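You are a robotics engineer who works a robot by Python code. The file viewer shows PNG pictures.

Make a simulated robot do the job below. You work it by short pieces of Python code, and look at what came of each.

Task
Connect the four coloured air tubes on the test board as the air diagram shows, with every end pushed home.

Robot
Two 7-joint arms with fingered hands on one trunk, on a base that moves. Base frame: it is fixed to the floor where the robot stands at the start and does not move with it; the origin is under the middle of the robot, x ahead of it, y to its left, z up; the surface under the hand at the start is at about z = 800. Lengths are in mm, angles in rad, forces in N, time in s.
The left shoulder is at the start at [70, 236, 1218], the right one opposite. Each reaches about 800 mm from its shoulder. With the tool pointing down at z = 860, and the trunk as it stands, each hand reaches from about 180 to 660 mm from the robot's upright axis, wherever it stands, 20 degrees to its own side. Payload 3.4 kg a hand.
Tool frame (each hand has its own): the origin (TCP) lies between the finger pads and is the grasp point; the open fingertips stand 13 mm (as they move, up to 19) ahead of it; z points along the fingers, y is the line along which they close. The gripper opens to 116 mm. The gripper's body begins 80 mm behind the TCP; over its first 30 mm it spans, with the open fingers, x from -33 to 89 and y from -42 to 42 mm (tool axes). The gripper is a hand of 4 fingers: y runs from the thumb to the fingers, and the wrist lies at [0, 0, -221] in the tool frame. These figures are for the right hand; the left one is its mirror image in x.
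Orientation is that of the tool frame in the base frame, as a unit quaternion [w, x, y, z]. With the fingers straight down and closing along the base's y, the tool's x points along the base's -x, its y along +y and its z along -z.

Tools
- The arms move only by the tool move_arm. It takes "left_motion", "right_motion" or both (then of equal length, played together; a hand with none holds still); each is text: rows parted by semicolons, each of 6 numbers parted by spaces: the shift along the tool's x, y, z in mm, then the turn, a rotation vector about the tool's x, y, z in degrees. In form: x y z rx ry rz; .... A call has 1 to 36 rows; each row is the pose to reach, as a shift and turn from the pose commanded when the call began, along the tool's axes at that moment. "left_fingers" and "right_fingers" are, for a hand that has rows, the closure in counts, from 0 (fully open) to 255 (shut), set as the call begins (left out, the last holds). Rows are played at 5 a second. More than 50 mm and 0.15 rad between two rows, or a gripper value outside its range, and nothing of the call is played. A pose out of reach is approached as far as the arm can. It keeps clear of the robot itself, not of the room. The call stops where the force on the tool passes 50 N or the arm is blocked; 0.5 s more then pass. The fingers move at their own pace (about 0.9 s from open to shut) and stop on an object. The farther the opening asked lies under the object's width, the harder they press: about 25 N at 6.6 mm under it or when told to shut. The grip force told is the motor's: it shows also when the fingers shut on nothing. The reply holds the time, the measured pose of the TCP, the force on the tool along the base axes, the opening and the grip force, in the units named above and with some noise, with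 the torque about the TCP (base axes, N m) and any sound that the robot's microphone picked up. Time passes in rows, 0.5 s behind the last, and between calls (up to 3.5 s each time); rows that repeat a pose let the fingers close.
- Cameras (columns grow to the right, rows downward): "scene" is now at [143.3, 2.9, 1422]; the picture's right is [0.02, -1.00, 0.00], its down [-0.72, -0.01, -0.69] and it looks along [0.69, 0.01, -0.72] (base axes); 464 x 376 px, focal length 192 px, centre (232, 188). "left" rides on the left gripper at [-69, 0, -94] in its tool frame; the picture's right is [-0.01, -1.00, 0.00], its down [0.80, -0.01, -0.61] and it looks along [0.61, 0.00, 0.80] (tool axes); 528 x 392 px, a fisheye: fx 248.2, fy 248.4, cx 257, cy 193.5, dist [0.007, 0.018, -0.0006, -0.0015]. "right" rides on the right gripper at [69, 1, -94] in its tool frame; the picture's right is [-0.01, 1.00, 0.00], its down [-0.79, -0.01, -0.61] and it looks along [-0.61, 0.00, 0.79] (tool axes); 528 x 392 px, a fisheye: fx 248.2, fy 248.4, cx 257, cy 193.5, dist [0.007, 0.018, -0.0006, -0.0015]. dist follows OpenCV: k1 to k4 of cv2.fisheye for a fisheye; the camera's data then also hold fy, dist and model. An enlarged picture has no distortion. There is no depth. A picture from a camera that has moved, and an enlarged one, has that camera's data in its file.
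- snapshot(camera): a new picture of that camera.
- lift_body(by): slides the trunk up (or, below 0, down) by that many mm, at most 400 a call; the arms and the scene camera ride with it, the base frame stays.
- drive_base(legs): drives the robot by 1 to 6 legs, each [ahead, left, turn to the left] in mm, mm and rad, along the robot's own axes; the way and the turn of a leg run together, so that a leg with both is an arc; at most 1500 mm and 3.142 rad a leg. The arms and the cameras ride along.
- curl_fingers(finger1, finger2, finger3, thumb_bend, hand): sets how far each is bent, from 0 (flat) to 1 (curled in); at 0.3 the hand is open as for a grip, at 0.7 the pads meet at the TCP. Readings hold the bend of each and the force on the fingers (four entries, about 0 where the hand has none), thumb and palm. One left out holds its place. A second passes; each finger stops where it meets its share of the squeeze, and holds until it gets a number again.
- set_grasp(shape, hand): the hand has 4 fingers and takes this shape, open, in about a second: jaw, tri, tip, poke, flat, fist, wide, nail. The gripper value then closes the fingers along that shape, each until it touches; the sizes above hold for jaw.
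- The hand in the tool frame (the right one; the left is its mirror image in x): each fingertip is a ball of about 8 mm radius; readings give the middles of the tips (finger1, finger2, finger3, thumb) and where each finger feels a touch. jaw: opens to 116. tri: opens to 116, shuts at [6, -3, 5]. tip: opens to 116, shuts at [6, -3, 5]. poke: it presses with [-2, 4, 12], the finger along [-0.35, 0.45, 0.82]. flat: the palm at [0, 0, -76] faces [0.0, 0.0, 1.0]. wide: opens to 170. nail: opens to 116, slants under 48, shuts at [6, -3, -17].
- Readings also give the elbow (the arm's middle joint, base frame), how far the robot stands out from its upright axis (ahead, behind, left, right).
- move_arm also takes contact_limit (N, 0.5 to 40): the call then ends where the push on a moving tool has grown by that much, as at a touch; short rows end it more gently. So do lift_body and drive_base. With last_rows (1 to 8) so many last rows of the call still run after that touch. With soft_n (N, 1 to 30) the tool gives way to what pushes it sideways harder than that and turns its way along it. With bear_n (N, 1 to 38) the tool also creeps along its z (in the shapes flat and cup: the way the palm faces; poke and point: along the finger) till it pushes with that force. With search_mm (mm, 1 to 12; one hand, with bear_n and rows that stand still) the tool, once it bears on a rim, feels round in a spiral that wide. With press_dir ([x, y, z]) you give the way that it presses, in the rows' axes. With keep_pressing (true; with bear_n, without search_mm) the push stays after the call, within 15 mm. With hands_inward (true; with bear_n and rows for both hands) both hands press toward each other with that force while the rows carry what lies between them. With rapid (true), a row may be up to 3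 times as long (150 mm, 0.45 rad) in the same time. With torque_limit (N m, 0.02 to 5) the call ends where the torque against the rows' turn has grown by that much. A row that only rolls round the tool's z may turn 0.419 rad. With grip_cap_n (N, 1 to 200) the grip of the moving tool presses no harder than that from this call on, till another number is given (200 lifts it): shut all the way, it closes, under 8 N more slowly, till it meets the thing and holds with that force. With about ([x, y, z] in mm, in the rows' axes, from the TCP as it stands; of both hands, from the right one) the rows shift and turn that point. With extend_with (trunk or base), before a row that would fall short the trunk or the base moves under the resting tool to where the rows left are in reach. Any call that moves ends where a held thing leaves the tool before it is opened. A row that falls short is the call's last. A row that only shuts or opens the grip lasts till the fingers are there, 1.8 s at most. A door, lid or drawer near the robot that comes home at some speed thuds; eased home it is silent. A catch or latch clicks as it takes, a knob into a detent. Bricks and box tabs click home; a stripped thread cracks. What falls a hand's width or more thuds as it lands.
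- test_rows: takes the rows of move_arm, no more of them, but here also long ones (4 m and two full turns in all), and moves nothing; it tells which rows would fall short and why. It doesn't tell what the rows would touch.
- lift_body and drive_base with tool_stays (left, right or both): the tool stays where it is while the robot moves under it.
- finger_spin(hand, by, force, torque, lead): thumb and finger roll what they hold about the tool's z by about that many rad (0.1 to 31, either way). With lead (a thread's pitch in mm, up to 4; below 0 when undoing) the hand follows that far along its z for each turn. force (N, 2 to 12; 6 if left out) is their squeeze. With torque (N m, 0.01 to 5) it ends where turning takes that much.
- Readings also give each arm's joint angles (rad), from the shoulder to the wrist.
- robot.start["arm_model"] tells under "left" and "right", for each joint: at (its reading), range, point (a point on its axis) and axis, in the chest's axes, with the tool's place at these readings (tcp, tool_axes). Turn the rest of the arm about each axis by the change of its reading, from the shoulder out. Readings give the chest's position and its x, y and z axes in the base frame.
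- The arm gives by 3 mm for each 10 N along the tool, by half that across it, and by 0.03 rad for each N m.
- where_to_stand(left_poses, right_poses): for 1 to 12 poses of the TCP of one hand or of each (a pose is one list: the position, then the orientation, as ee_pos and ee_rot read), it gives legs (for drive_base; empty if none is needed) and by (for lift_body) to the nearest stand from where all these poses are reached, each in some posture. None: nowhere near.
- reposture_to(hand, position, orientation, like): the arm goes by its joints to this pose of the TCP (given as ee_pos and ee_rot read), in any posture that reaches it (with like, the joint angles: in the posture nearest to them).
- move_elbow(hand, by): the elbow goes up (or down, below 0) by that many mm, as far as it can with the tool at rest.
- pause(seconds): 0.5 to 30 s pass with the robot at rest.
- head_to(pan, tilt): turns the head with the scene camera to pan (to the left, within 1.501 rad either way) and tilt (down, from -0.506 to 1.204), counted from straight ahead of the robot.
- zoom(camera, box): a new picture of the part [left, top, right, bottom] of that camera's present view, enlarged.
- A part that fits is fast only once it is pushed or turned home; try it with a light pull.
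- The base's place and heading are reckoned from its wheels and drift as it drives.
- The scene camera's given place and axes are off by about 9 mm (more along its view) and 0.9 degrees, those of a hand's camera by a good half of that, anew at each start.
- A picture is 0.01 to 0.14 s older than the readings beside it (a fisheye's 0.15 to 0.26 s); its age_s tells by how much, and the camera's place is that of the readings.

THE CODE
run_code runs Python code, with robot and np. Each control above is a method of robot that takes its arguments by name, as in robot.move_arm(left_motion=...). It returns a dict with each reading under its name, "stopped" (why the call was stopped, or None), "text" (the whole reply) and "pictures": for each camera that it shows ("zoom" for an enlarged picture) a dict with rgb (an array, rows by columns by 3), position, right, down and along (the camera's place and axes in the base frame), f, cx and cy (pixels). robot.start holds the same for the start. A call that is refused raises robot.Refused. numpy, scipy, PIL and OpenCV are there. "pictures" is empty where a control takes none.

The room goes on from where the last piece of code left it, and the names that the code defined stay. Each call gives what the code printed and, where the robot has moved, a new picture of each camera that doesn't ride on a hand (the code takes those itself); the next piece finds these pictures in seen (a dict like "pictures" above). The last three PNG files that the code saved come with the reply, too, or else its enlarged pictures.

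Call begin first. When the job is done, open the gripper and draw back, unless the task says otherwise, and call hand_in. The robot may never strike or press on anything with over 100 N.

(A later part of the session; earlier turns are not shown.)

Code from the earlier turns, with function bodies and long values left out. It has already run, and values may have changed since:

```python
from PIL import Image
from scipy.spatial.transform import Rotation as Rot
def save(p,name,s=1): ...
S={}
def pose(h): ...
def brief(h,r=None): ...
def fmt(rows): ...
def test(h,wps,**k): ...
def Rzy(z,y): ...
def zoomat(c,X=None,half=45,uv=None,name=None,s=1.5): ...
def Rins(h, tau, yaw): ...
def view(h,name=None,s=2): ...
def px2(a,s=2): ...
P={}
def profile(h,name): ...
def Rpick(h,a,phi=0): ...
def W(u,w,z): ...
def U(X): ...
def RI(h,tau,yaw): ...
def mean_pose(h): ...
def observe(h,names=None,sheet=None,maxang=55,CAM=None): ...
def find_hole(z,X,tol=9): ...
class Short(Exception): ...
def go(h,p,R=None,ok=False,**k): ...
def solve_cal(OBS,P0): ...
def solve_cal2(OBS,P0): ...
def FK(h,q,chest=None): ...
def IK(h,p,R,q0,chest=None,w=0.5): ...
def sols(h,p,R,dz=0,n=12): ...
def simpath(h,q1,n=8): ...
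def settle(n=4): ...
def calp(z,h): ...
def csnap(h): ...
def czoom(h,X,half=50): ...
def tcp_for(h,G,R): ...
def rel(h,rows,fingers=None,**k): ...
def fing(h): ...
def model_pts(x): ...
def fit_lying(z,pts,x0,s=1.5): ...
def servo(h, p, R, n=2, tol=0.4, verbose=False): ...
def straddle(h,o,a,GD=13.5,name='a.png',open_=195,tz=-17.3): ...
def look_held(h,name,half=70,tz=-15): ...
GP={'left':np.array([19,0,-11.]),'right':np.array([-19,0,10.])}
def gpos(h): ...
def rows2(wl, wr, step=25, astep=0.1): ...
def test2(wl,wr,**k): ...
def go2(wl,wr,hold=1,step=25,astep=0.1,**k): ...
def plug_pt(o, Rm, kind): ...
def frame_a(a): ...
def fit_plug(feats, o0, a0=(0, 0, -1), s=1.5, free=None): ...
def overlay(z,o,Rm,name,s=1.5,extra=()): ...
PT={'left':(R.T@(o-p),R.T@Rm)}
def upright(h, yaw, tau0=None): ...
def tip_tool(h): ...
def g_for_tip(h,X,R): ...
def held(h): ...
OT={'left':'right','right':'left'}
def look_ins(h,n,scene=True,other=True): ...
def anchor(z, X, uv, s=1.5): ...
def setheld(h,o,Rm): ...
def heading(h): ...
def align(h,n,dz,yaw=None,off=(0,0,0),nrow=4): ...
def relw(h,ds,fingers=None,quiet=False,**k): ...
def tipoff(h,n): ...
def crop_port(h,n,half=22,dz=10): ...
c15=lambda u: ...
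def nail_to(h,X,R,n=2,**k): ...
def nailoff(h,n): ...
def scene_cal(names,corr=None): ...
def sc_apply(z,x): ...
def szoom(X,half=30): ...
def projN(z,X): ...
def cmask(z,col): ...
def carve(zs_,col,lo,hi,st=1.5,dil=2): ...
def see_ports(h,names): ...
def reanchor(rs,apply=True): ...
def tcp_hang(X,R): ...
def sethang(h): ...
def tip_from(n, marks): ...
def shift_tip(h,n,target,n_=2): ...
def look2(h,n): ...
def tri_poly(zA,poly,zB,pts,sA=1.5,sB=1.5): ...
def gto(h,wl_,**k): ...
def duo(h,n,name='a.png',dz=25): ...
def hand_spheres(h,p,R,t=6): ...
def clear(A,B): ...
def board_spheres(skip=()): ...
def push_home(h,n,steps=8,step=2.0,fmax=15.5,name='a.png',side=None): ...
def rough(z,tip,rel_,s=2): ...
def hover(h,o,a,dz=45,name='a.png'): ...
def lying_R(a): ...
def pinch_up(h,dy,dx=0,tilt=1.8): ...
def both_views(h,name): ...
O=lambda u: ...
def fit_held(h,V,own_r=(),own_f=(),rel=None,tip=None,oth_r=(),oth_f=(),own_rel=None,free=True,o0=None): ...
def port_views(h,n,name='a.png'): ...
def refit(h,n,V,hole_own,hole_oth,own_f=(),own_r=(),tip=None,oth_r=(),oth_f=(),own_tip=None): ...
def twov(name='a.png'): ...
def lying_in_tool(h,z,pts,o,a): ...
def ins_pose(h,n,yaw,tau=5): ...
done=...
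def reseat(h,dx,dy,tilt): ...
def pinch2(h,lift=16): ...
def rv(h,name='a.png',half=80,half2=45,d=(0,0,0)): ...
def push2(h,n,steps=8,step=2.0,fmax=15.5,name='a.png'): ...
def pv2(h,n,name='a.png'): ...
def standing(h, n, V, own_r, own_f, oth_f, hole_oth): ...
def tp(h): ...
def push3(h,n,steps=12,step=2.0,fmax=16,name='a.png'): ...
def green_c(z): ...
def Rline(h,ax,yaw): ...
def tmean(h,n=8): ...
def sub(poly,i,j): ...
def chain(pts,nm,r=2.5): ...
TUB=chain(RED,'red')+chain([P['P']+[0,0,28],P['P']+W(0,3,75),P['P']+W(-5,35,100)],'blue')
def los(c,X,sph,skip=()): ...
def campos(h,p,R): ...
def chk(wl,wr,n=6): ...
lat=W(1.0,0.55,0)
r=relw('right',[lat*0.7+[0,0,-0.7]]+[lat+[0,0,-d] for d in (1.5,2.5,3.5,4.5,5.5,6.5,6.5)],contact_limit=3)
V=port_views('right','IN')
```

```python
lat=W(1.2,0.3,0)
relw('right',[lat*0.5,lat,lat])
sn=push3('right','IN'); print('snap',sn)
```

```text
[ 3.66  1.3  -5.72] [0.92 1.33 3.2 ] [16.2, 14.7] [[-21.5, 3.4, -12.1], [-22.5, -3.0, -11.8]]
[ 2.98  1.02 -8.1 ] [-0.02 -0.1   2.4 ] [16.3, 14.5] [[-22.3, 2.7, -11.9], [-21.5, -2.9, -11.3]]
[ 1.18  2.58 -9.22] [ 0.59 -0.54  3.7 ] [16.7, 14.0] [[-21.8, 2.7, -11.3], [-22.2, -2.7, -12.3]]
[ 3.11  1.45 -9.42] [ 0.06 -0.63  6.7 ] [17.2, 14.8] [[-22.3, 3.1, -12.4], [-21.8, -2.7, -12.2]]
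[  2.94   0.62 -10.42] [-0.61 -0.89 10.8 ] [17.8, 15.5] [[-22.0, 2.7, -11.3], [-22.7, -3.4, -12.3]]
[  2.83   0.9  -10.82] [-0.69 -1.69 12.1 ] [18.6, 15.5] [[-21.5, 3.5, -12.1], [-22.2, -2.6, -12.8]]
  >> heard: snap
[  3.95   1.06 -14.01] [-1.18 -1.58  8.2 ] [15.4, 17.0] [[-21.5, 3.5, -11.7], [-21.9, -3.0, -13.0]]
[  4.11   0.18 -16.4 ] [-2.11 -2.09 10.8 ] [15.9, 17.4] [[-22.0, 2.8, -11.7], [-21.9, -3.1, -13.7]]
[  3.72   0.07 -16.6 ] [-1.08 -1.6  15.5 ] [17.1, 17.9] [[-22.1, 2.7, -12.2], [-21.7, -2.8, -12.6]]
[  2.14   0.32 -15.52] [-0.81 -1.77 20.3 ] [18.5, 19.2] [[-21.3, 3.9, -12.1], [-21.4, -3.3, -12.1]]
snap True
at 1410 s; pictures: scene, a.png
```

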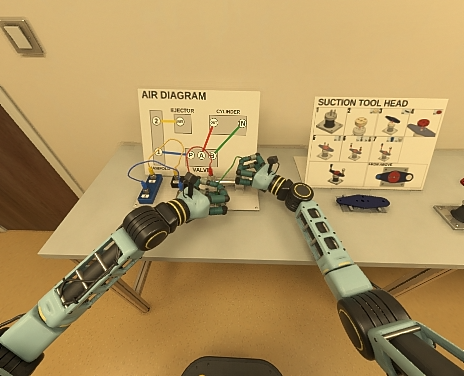

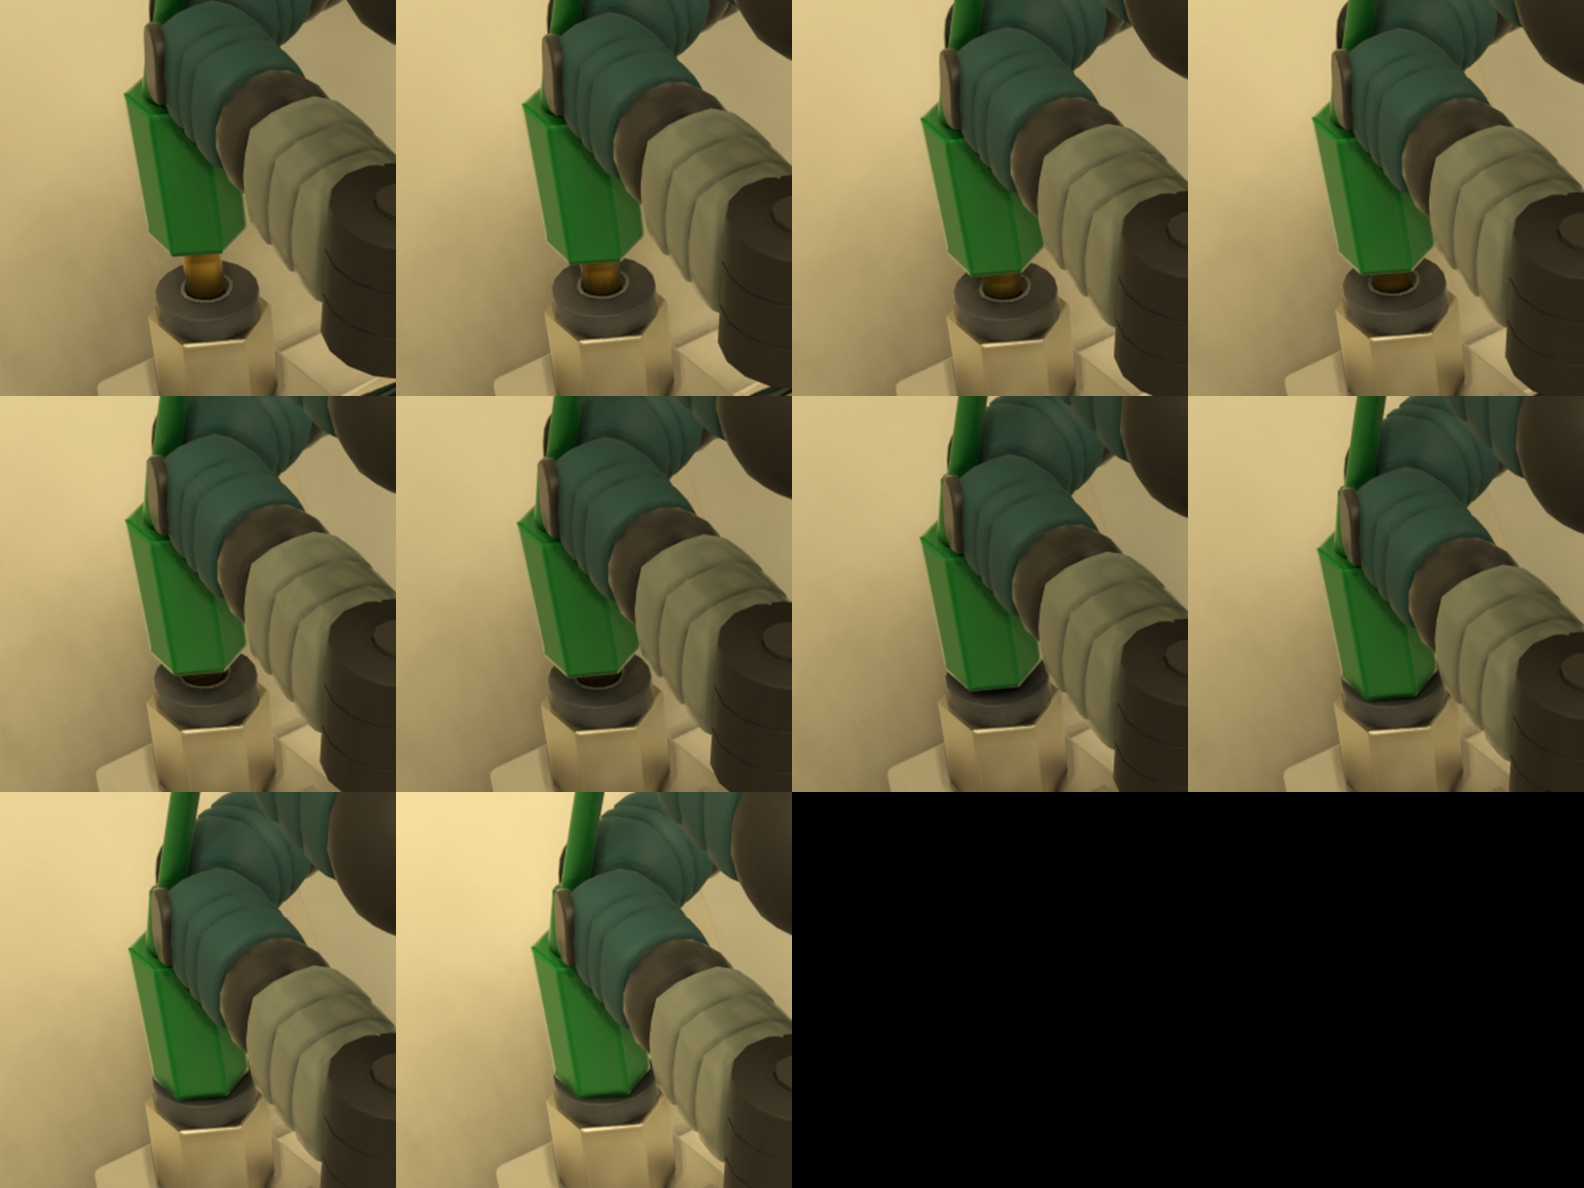

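```python
done.add('IN')
for i in range(7):
    r=relw('right',[[0,0,0.8],[0,0,1.6],[0,0,1.6]]); F=U(np.array(r['right_contact_force'])); print(F)
    if F[2]<1.5: break
rel('right',[[0]*6]*5,fingers=200)
rel('right',[[0,0,-5*i,0,0,0] for i in range(1,16)],contact_limit=3)
tmean('left',3)
Image.fromarray(np.hstack([csnap('left')['rgb'],csnap('right')['rgb']]).astype(np.uint8)).resize((1584,588),Image.BICUBIC).save('b.png')
Image.fromarray(np.hstack([czoom('left',P['IN']+[0,0,12],half=30)['rgb'],czoom('right',P['IN']+[0,0,12],half=35)['rgb']]).astype(np.uint8)).save('a.png')
```

```text
[-0.87 -2.06 17.3 ]
[-0.08 -3.06 13.6 ]
[-2.67 -3.19 12.3 ]
[-2.89 -3.24 10.7 ]
[-1.93 -3.56  4.4 ]
[-2.37 -1.41  1.2 ]
right t 1416.0 stop None p [710.  103.5 904.8] z [0.38 0.92 0.1 ] y [ 0.92 -0.38  0.02] F [0.3, 0.3, -1.7] w 25.5 gf 0.1
right t 1419.5 stop None p [680.6  33.2 898.6] z [0.38 0.92 0.1 ] y [ 0.92 -0.39  0.02] F [-0.1, 0.4, -0.6] w 25.5 gf 0.2
left touch [[18.9, 3.2, -13.9], [19.4, -2.6, -14.0]] tips [[19.1, 8.0, -17.2], [19.3, -7.2, -16.0]] [0.1, 3.3, 3.5, 0.0]
at 1421 s; pictures: scene, b.png, a.png
```

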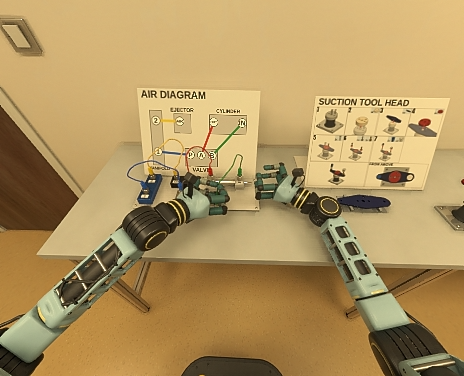

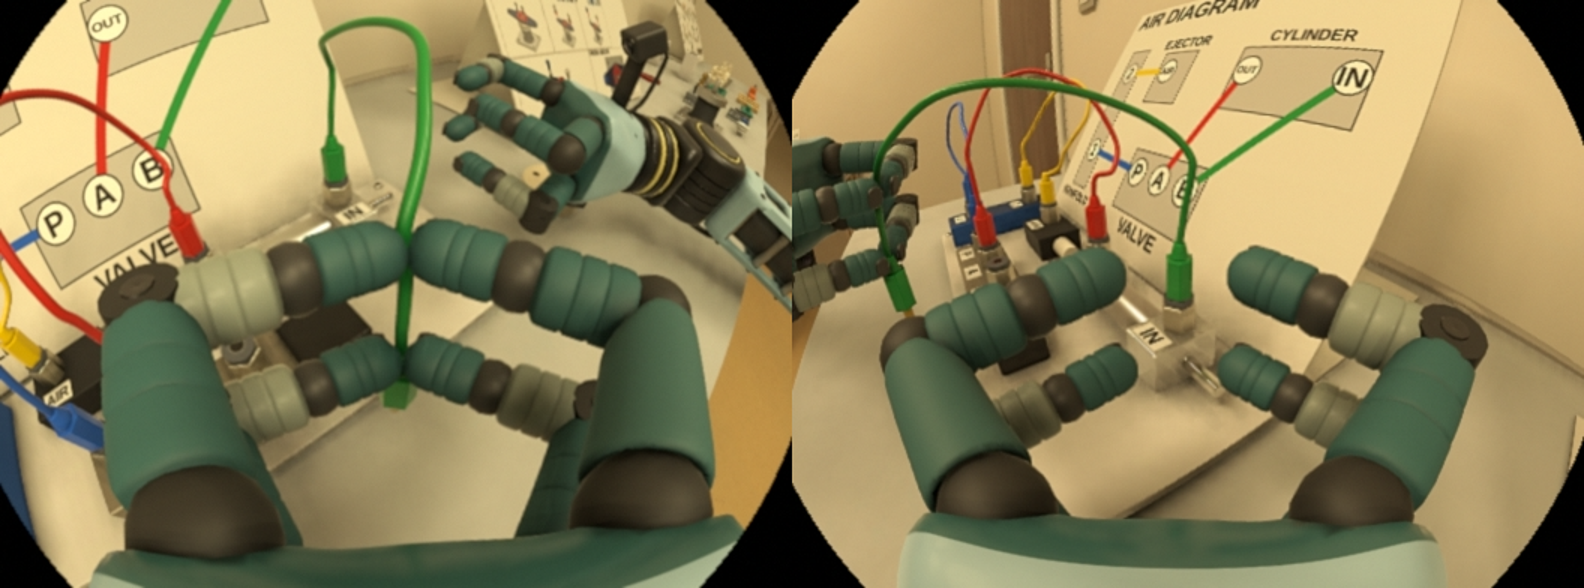

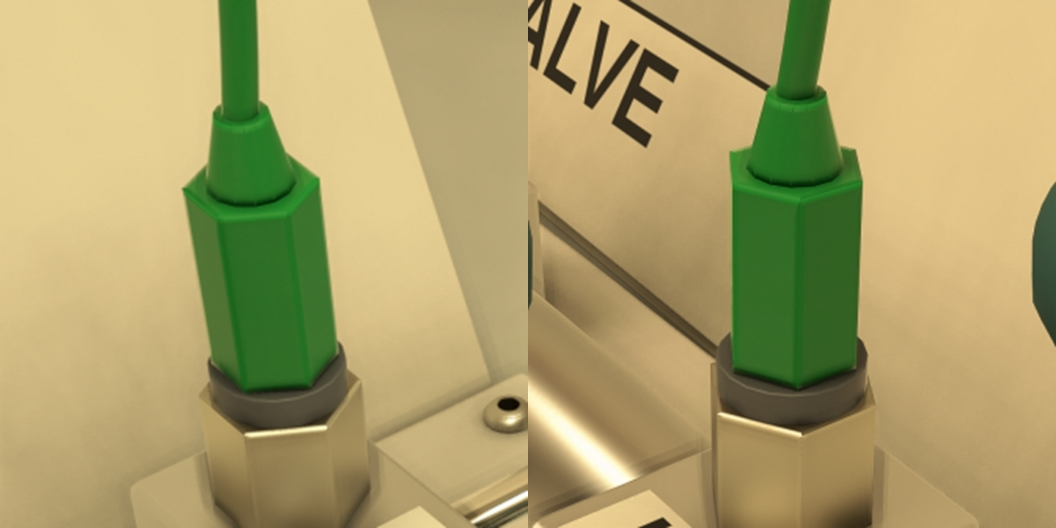

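```python
print(U(gpos('right')))
gto('right',[(W(610,-165,900),RI('right',2,65)),(W(560,-135,895),RI('right',5,82))],contact_limit=5)
settle(3); tmean('left',3)
VL=both_views('left','a.png')
save(csnap('right'),'b.png',1.5)
```

```text
[ 662.36 -130.23  878.  ]
right [ 560.8  -134.03  895.25] [0.398, 0.487, -0.36, 1.62, 1.936, -1.124, 0.325] [ 242.41 -422.54  880.4 ] None
left touch [[18.8, 3.7, -13.9], [19.1, -2.6, -14.1]] tips [[19.1, 8.0, -17.2], [19.3, -7.2, -16.0]] [0.1, 3.3, 3.5, 0.1]
at 1431 s; pictures: scene, a.png, b.png
```

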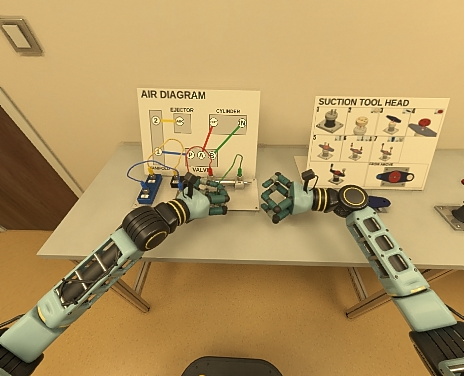

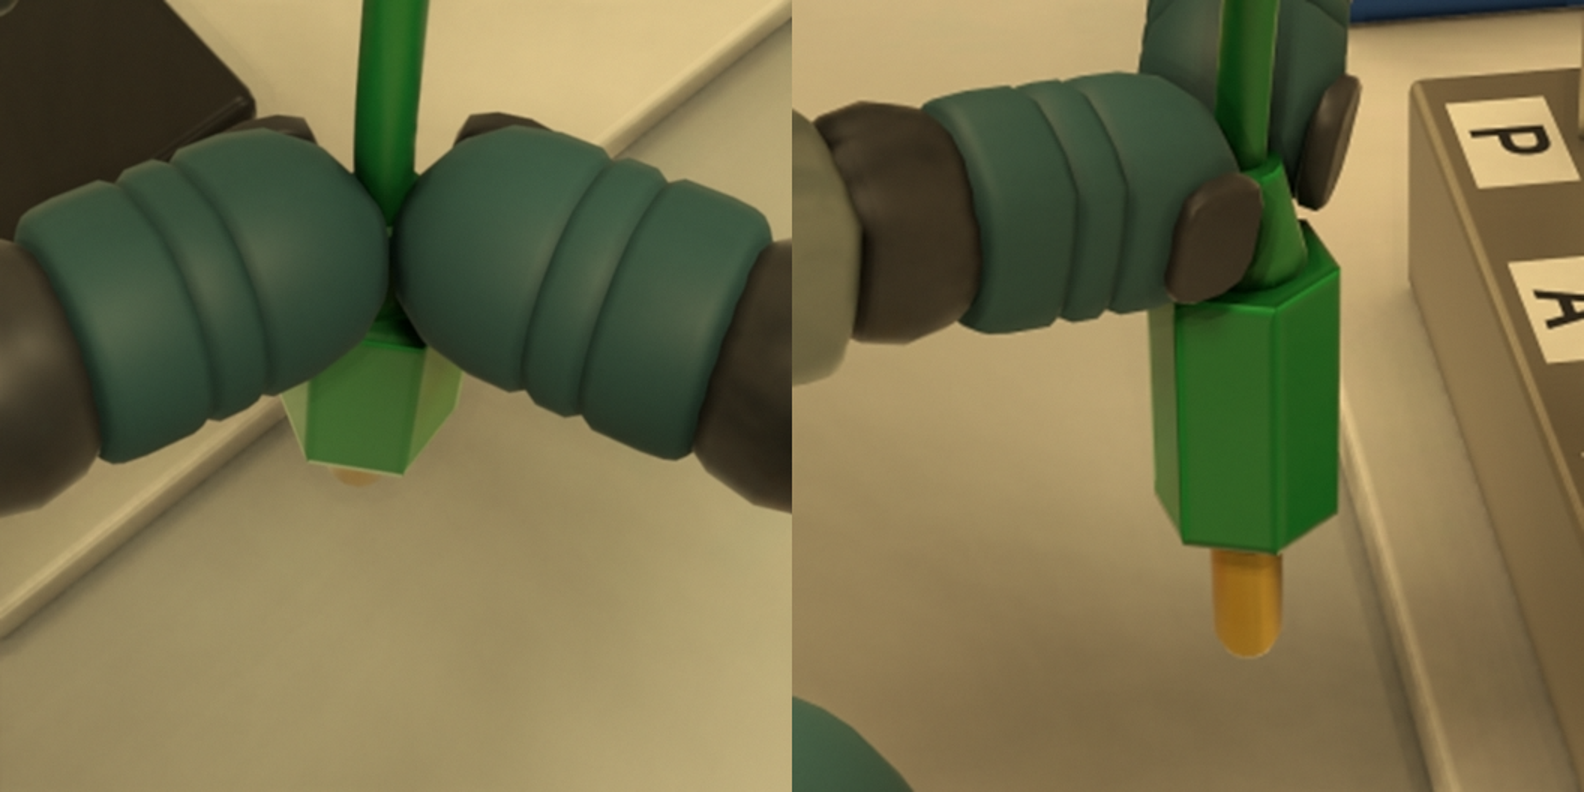

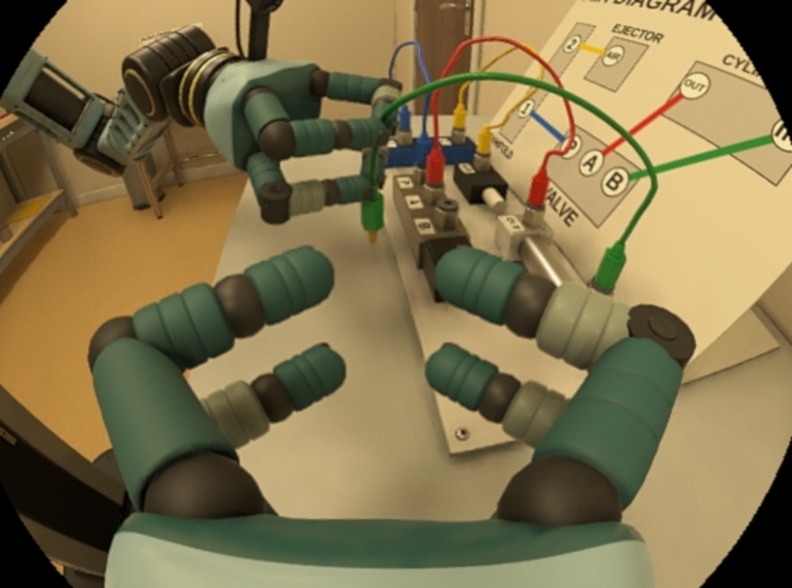

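```python
fit_held('left',VL,own_r=[(425,349)],own_f=[(306,460),(403,474)],tip=(1248,641),oth_r=[(1175,306),(1277,310),(1340,267)],oth_f=[(1155,491),(1183,544),(1279,553),(1338,513)])
BS=board_spheres(skip=('B',))+TUB
for y in (-10,0,8,14,20,26):
    R=upright('left',y); p=P['B']+[0,0,-15]-R@tip_tool('left')
    print(y,'tau %.1f'%np.degrees(np.arcsin(-R[2,2])),clear(hand_spheres('left',p,R),BS),clear(hand_spheres('left',p,R,t=20),BS))
```

```text
fit res [ 1.4 54.9  2.4  3.6  0.4  1.6  2.1  2.   1.   1.8  0.7] view off [0.81 0.13 0.05] tip [568.46   4.15 850.14] axis [-0.02  0.04 -1.  ] tilt 2.8
in tool [50.01  5.13 -8.89] [0.98 0.01 0.22]
cone in tool [ 22.97   4.76 -14.85]
-10 tau 12.4 (-9.6, 'up+', 'red') (-8.0, 'lo+', 'red')
0 tau 12.4 (-3.1, 'up+', 'red') (-7.6, 'up+', 'red')
8 tau 12.4 (2.6, 'up+', 'red') (-2.1, 'up+', 'red')
14 tau 12.4 (6.3, 'up+', 'red') (1.8, 'up+', 'red')
20 tau 12.4 (10.1, 'up+', 'red') (5.2, 'up+', 'red')
26 tau 12.4 (13.4, 'up+', 'red') (8.6, 'up+', 'red')
at 1431 s; pictures: none, as the robot has not moved
```

```python
p,R=pose('left')
o,Rm=fit_held('left',VL,own_r=[(425,349)],own_f=[(306,460),(403,474)],tip=(1248,641),oth_r=[(1175,306),(1277,310),(1340,267)],oth_f=[(1155,491),(1183,544),(1279,553),(1338,513)],o0=p+R@np.array([46.5,1,-7]))
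Image.fromarray(np.hstack([overlay(VL[0],o,Rm,None),overlay(VL[1],o,Rm,None)])).save('a.png')
for y in (0,8,14,20,26,32):
    R=upright('left',y); p=P['B']+[0,0,-15]-R@tip_tool('left')
    print(y,'tau %.1f'%np.degrees(np.arcsin(-R[2,2])),clear(hand_spheres('left',p,R),BS),clear(hand_spheres('left',p,R,t=20),BS))
```

```text
fit res [2.1 0.8 2.  4.4 1.  0.2 0.9 1.  1.5 0.8 0.5] view off [-1.03  1.37  0.24] tip [569.83  -1.57 852.82] axis [-0.02  0.06 -1.  ] tilt 3.8
in tool [46.2   1.19 -5.04] [0.98 0.03 0.21]
cone in tool [ 19.12   0.28 -10.81]
0 tau 12.0 (-1.2, 'up+', 'red') (-6.0, 'up+', 'red')
8 tau 12.0 (4.4, 'up+', 'red') (-0.2, 'up+', 'red')
14 tau 12.0 (8.2, 'up+', 'red') (3.4, 'up+', 'red')
20 tau 12.0 (11.9, 'up+', 'red') (7.1, 'up+', 'red')
26 tau 12.0 (15.4, 'up+', 'red') (10.5, 'up+', 'red')
32 tau 12.0 (18.4, 'up+', 'red') (13.6, 'up+', 'red')
at 1431 s; pictures: a.png
```

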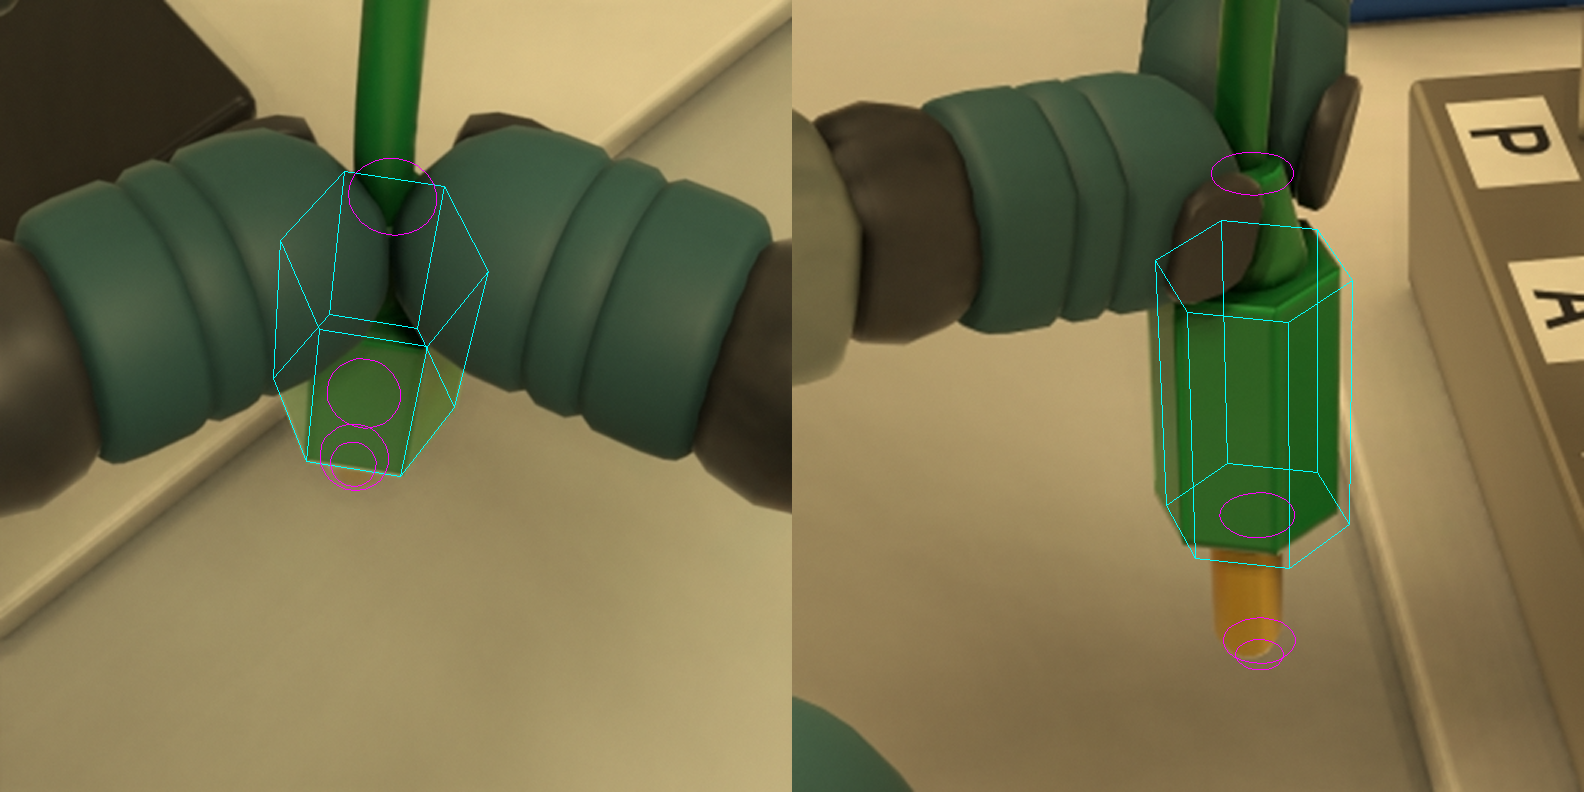

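```python
Rl=upright('left',20); gB=g_for_tip('left',P['B']+[0,0,24],Rl); print(U(gB))
gr=gpos('right'); Rr=pose('right')[1]
wl=[(W(568,5,925),RI('left',13,-10)),(W(580,20,928),Rl),(gB,Rl)]
wr=[(W(562,-138,895),Rr),(W(565,-140,890),RI('right',5,78)),(W(575,-125,885),RI('right',5,76))]
chk(wl,wr,3)
test2(wl+[(gB-[0,0,45],Rl)],wr+[wr[-1]],step=15,astep=0.08)
for (u,w,zz,y) in [(575,-125,885,76),(560,-125,885,72),(590,-125,885,80),(560,-135,880,72)]:
    R2=RI('right',5,y); p2=W(u,w,zz)-R2@GP['right']; pl=P['B']+[0,0,2]-Rl@tip_tool('left')
    HL=hand_spheres('left',pl,Rl); HR=hand_spheres('right',p2,R2,t=20); c=campos('right',p2,R2)
    print(u,w,zz,y,[round(los(c,P['B']+[0,0,dz],HL+HR,skip=('cam','brk')),1) for dz in (0,10,25)],clear(HL,HR),clear(HR,BS))
```

```text
[627.19  36.46 924.36]
  rear dist 132 (68.3, 'up-k', 'up-n') (47.0, 'lo+k', 'red') (109.0, 'lo+k', 'cyl')
  rear dist 142 (65.4, 'lo-k', 'up-') (60.4, 'lo+k', 'red') (110.0, 'lo+k', 'cyl')

  rear dist 154 (65.8, 'lo-k', 'up-n') (68.1, 'lo+', 'red') (110.6, 'lo+k', 'cyl')
  rear dist 166 (75.3, 'lo-k', 'up-n') (66.2, 'lo+', 'red') (111.4, 'lo+k', 'cyl')

  rear dist 171 (80.5, 'lo-k', 'up+n') (43.0, 'lo+', 'red') (103.2, 'lo+k', 'cyl')
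  rear dist 177 (77.3, 'wrist', 'up-k') (19.9, 'lo+', 'red') (95.1, 'lo+k', 'cyl')

21 rows
every row is in reach
575 -125 885 76 [8.9, 2.6, -6.9] (63.6, 'wrist', 'up-k') (91.3, 'lo+k', 'cyl')
560 -125 885 72 [10.2, 3.9, -6.0] (55.1, 'wrist', 'up-k') (103.1, 'lo+k', 'cyl')
590 -125 885 80 [7.5, 1.2, -7.8] (72.5, 'wrist', 'up-k') (81.5, 'lo+k', 'cyl')
560 -135 880 72 [12.5, 5.9, -4.3] (65.9, 'wrist', 'up-k') (108.3, 'lo+k', 'cyl')
at 1431 s; pictures: scene
```

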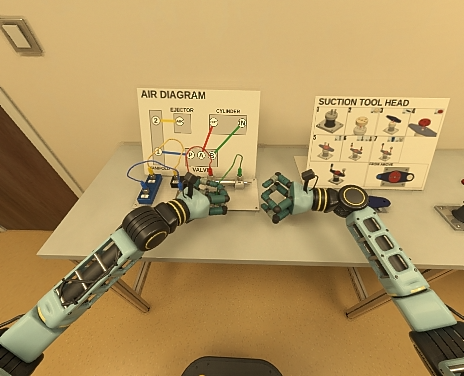

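```python
wr=[(W(562,-140,895),Rr),(W(560,-142,888),RI('right',5,76)),(W(556,-135,878),RI('right',5,70))]
if test2(wl,wr,step=8,astep=0.04) or True:
    go2(wl[:2],wr[:2],step=8,astep=0.06,contact_limit=5)
    tmean('left',2)
    go2(wl[2:],wr[2:],step=6,astep=0.04,contact_limit=4)
    settle(3); tmean('left',2); print(tipoff('left','B'))
    V=port_views('left','B')
    save(csnap('right'),'b.png',1.5)
```

```text
34 rows
every row is in reach
left G [579.7   21.23 925.94] q [0.168, -0.101, -0.665, 2.005, -1.035, -1.276, 2.417] F [-0.4, 0.4, 0.2] ff [0.1, 12.8, 12.9, 0.1] elb [189.01 121.57 835.1 ]
right G [ 559.68 -143.53  886.89] q [0.298, 0.515, -0.325, 1.717, 1.888, -1.004, 0.363] F [-0.9, 0.2, -0.8] ff [0.0, 0.0, 0.0, 0.0] elb [ 223.73 -431.76  872.3 ]
left touch [[21.7, 3.1, -11.4], [22.0, -2.7, -10.6]] tips [[19.4, 6.0, -18.3], [19.3, -7.2, -18.4]] [0.1, 12.7, 12.8, 0.1]
left G [627.92  37.72 923.97] q [0.283, -0.101, -0.569, 1.864, -0.953, -1.215, 2.429] F [0.4, -0.7, -0.3] ff [0.1, 12.7, 13.1, 0.0] elb [220.43 123.19 843.9 ]
right G [ 555.4  -133.17  879.87] q [0.225, 0.531, -0.347, 1.81, 1.817, -0.843, 0.403] F [0.8, -0.3, 0.7] ff [0.1, 0.0, 0.1, 0.1] elb [ 207.78 -431.54  869.2 ]
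left touch [[21.8, 3.0, -11.6], [22.0, -3.2, -11.0]] tips [[19.4, 6.0, -18.3], [19.3, -7.2, -18.4]] [0.0, 12.9, 12.9, 0.0]
[ 0.61  1.24 23.62]
at 1442 s; pictures: scene, a.png, b.png
```

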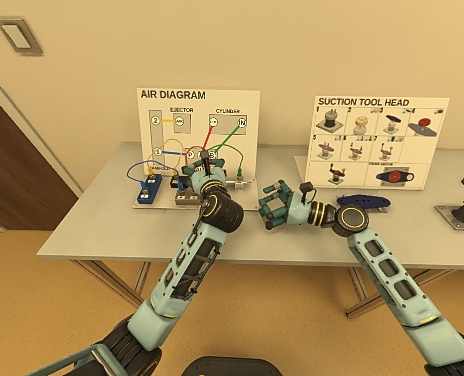

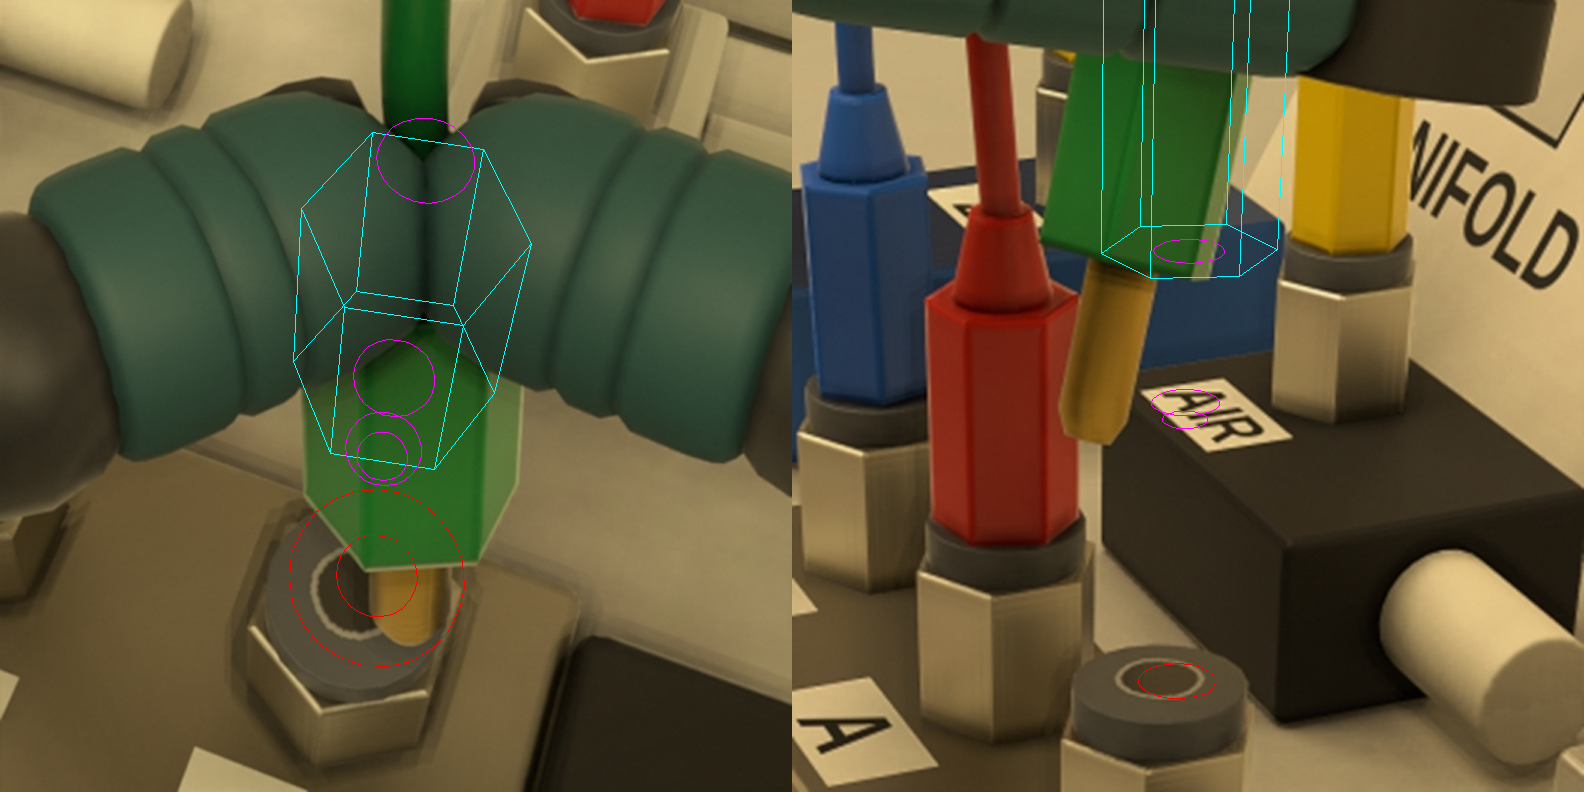

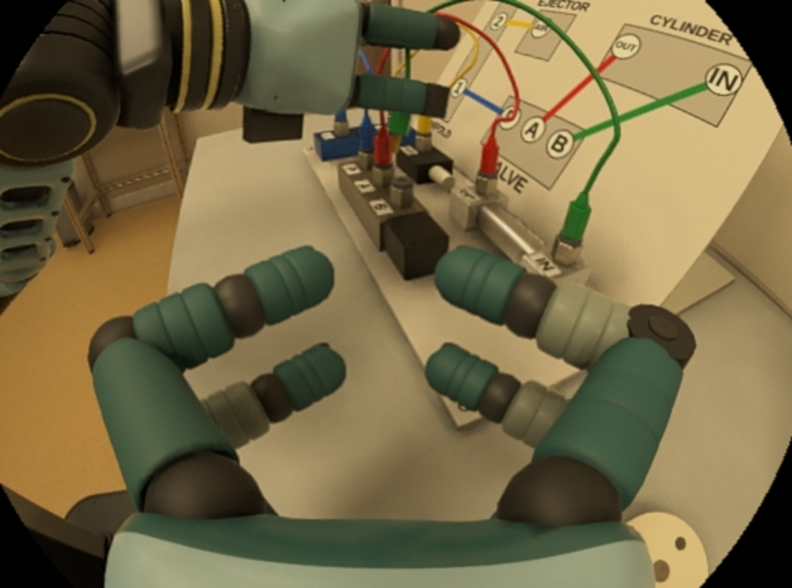

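```python
p,R=pose('left'); PT['left']=(np.array([47,0.5,-12.5]),frame_a([1,0,-0.03]))
refit('left','B',V,(360,591),(1159,678),own_f=[(304,494),(364,569),(479,564),(519,482)],tip=(1088,434),oth_f=[(1041,243),(1102,262),(1191,278)],own_tip=(409,622))
print('cone',PT['left'][0]-PT['left'][1][:,2]*27.7)
```

```text
anchor shift [ 1.83 -0.52  0.51]
anchor shift [ 1.6  -0.36 -0.19]
fit res [1.5 1.6 1.3 0.6 1.5 0.8 1.2 3.  1.5] view off [0. 0. 0.] tip [623.8   33.04 882.65] axis [-0.28 -0.15 -0.95] tilt 18.7
tip-port [-9.42 -5.9  25.71] before [-9.12 -3.64 24.83]
in tool [ 46.52  -1.38 -12.56] [ 0.99 -0.01 -0.11]
cone [18.99 -1.06 -9.45]
at 1442 s; pictures: b.png
```

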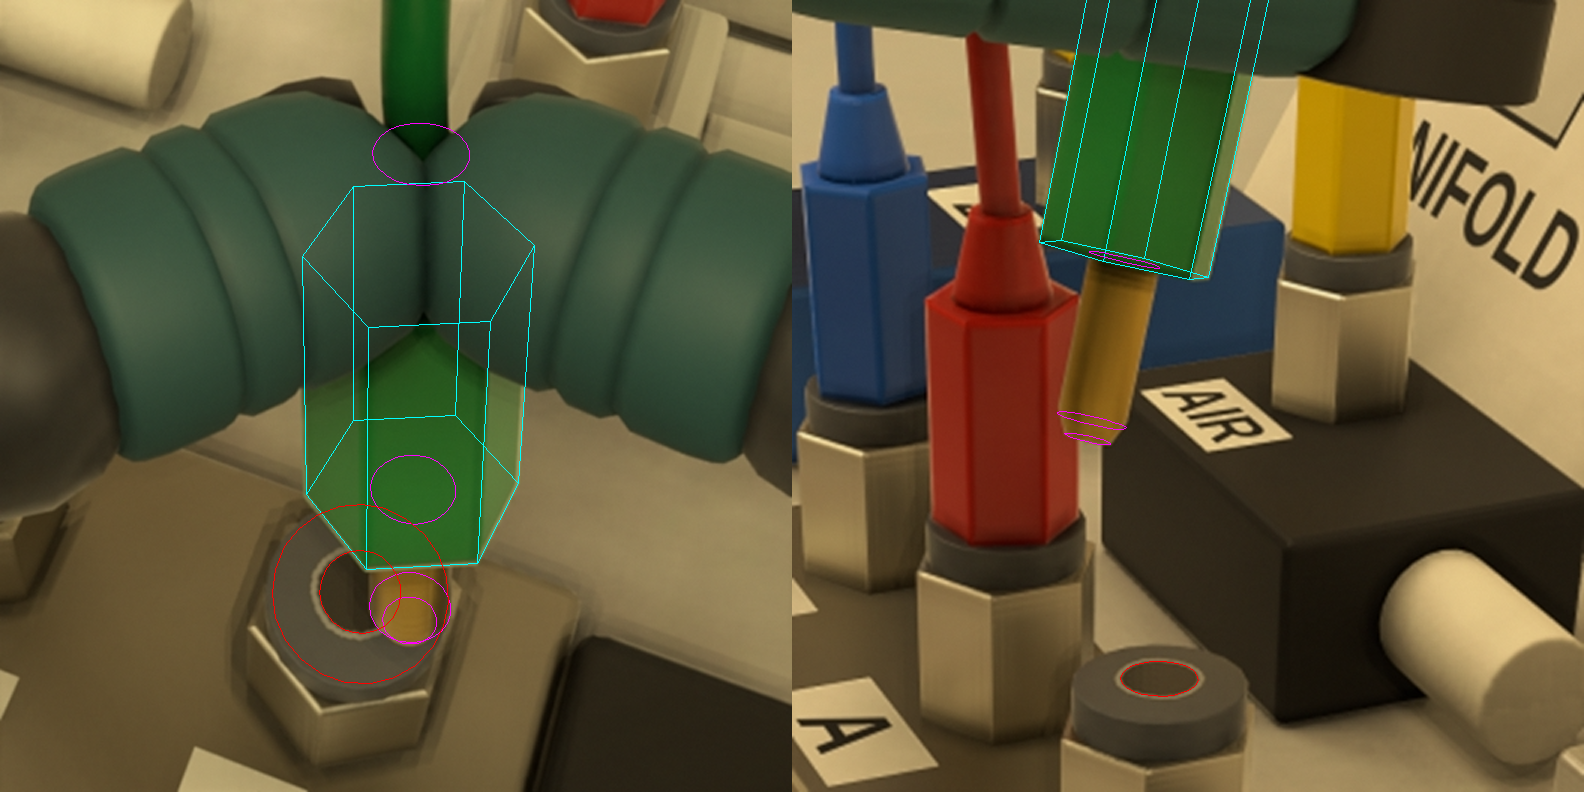

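```python
def fore(h):
    p,R=pose(h); wr_=U(p+R@np.array([0,0,-221.])); el=U(np.array(S[h+'_elbow'])); t=(wr_[0]-400)/(wr_[0]-el[0]); print('wrist',wr_,'elbow',el,'forearm at u=400',wr_+(el-wr_)*t)
fore('left'); print([j['range'] for j in robot.start['arm_model']['left']['joints']] if 'joints' in robot.start['arm_model']['left'] else robot.start['arm_model']['left'].keys())
Rl=upright('left',20)@Rot.from_rotvec([0,0,0]).as_matrix(); print('tau',np.degrees(np.arcsin(-Rl[2,2])))
gB=g_for_tip('left',P['B']+[0,0,20],Rl); print(U(gB),U(gpos('left')))
p=P['B']+[0,0,-15]-Rl@tip_tool('left'); print(clear(hand_spheres('left',p,Rl),BS),clear(hand_spheres('left',p,Rl,t=20),BS))
gto('left',[(gB,Rl)],contact_limit=4,step=4,astep=0.04)
fore('left'); settle(3); tmean('left',2); print(tipoff('left','B'))
V=port_views('left','B'); save(csnap('right'),'b.png',1.5)
```

```text
wrist [444.63 -29.3  984.98] elbow [220.43 123.19 843.9 ] forearm at u=400 [400.     1.05 956.9 ]
dict_keys(['at', 'range', 'point', 'axis', 'slides', 'tcp', 'tool_axes'])
tau -6.449193243861512
[625.34  37.21 917.94] [627.81  37.74 923.98]
(15.3, 'lo+', 'Aplug') (10.9, 'lo+', 'Aplug')
left [626.02  36.49 917.87] [0.237, 0.037, -0.686, 1.77, -1.314, -1.066, 2.784] [205.78 158.17 835.9 ] None
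wrist [434.14 -33.81 914.12] elbow [205.78 158.17 835.9 ] forearm at u=400 [400.    -5.11 902.43]
left touch [[22.0, 3.3, -10.8], [21.6, -3.0, -11.0]] tips [[19.4, 6.0, -18.3], [19.3, -7.2, -18.4]] [0.0, 13.0, 12.8, 0.0]
[ 0.57 -0.71 19.91]
at 1447 s; pictures: scene, a.png, b.png
```

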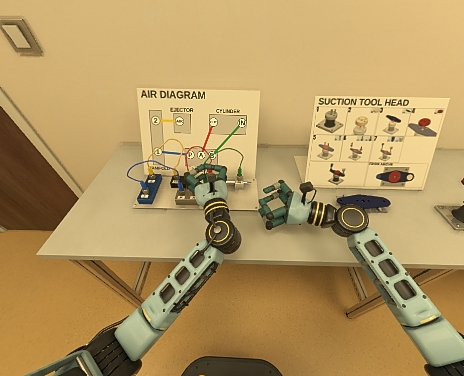

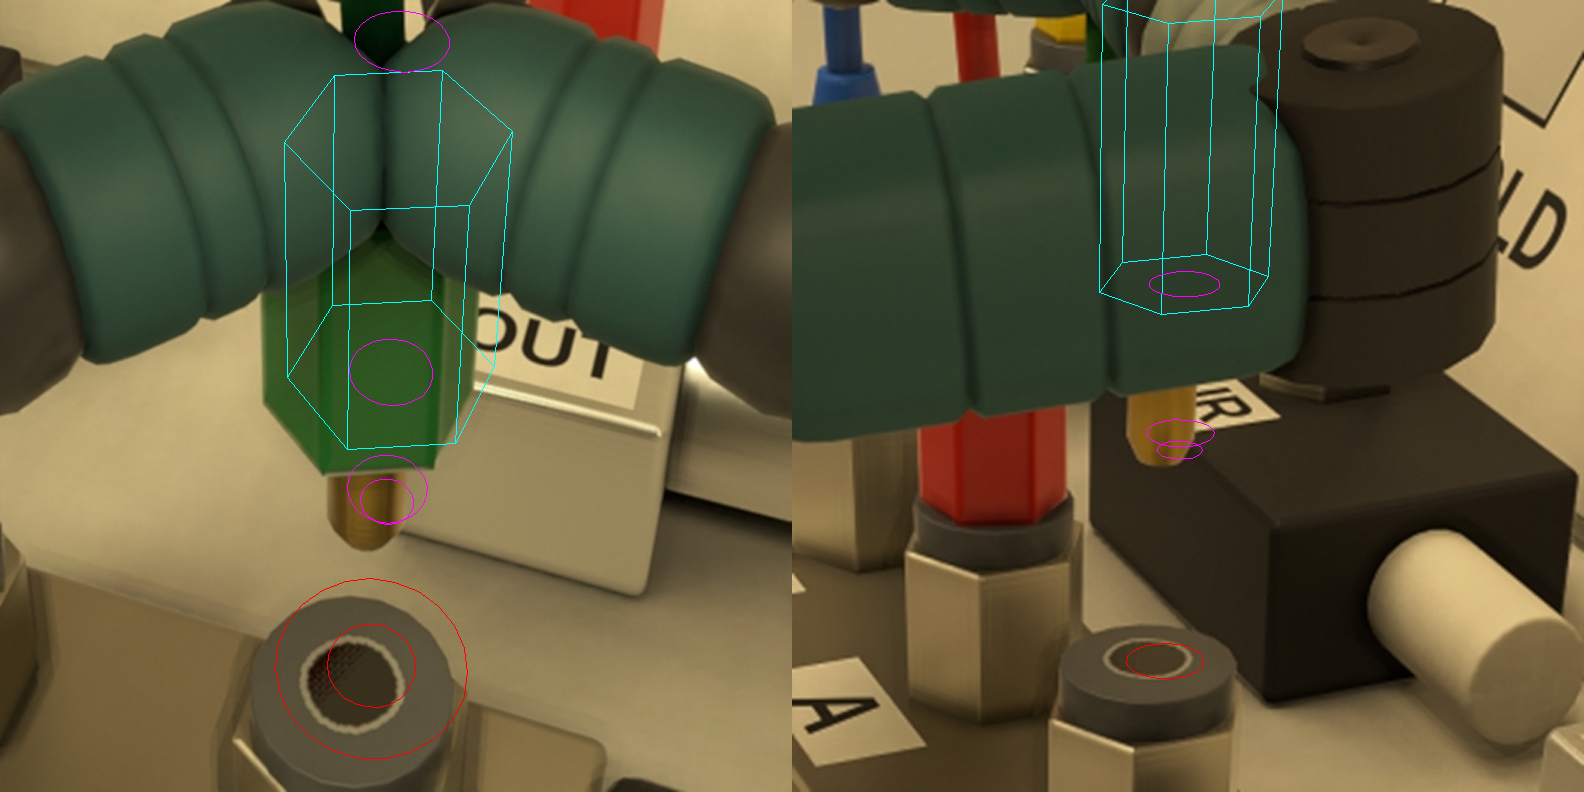

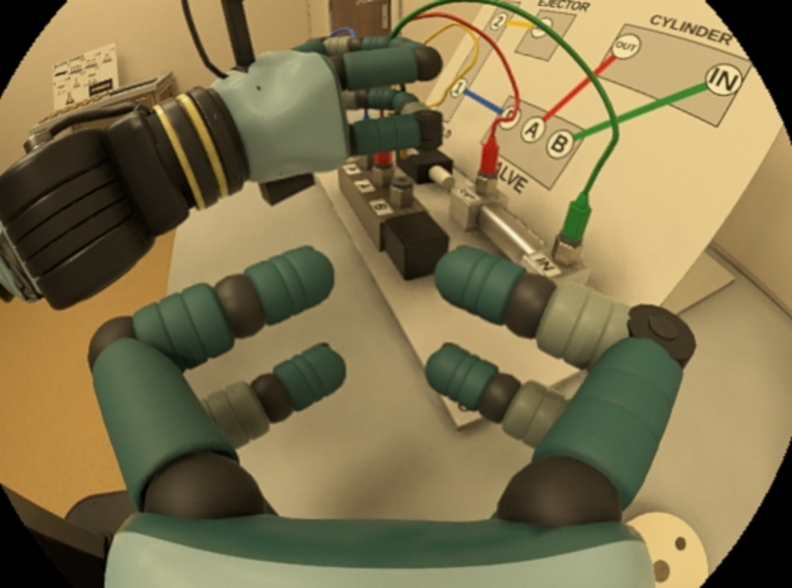

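```python
print(robot.start['arm_model']['left']['range'])
p,R=pose('left'); print(test('left',[(p-[0,0,45],R)],step=5,astep=0.1))
gto('right',[(W(522,-260,872),RI('right',2,70))],contact_limit=6)
settle(3); print(tipoff('left','B'))
def port_views(h,n,name='a.png',ho=28):
    o,Rm=held(h); own=czoom(h,o,half=50); oth=czoom(OT[h],(o+P[n])/2+[0,0,0],half=ho)
    ims=[overlay(own,o,Rm,None,extra=[(P[n],3.6),(P[n],7.8)]),overlay(oth,o,Rm,None,extra=[(P[n],3.6)])]
    Image.fromarray(np.hstack(ims)).save(name); return own,oth
V=port_views('left','B',ho=19); save(csnap('right'),'b.png',1.5)
```

```text
[[-1.15192, 2.96706], [-0.40143, 2.56563], [-2.56563, 2.56563], [0.03491, 2.51327], [-2.86234, 2.86234], [-2.00713, 2.00713], [-3.00197, 3.00197]]
every row is in reach
left fingertips at the last pose, as now bent (base frame): [[595.0, 176.0, 912.0], [598.0, 178.0, 874.0], [606.0, 167.0, 874.0], [603.0, 165.0, 911.0]]
right [ 521.78 -260.21  870.77] [-0.038, 0.653, 0.01, 1.789, 2.115, -1.101, 0.18] [ 143.42 -473.7   876.9 ] None
[ 0.8  -1.18 19.82]
at 1454 s; pictures: scene, a.png, b.png
```

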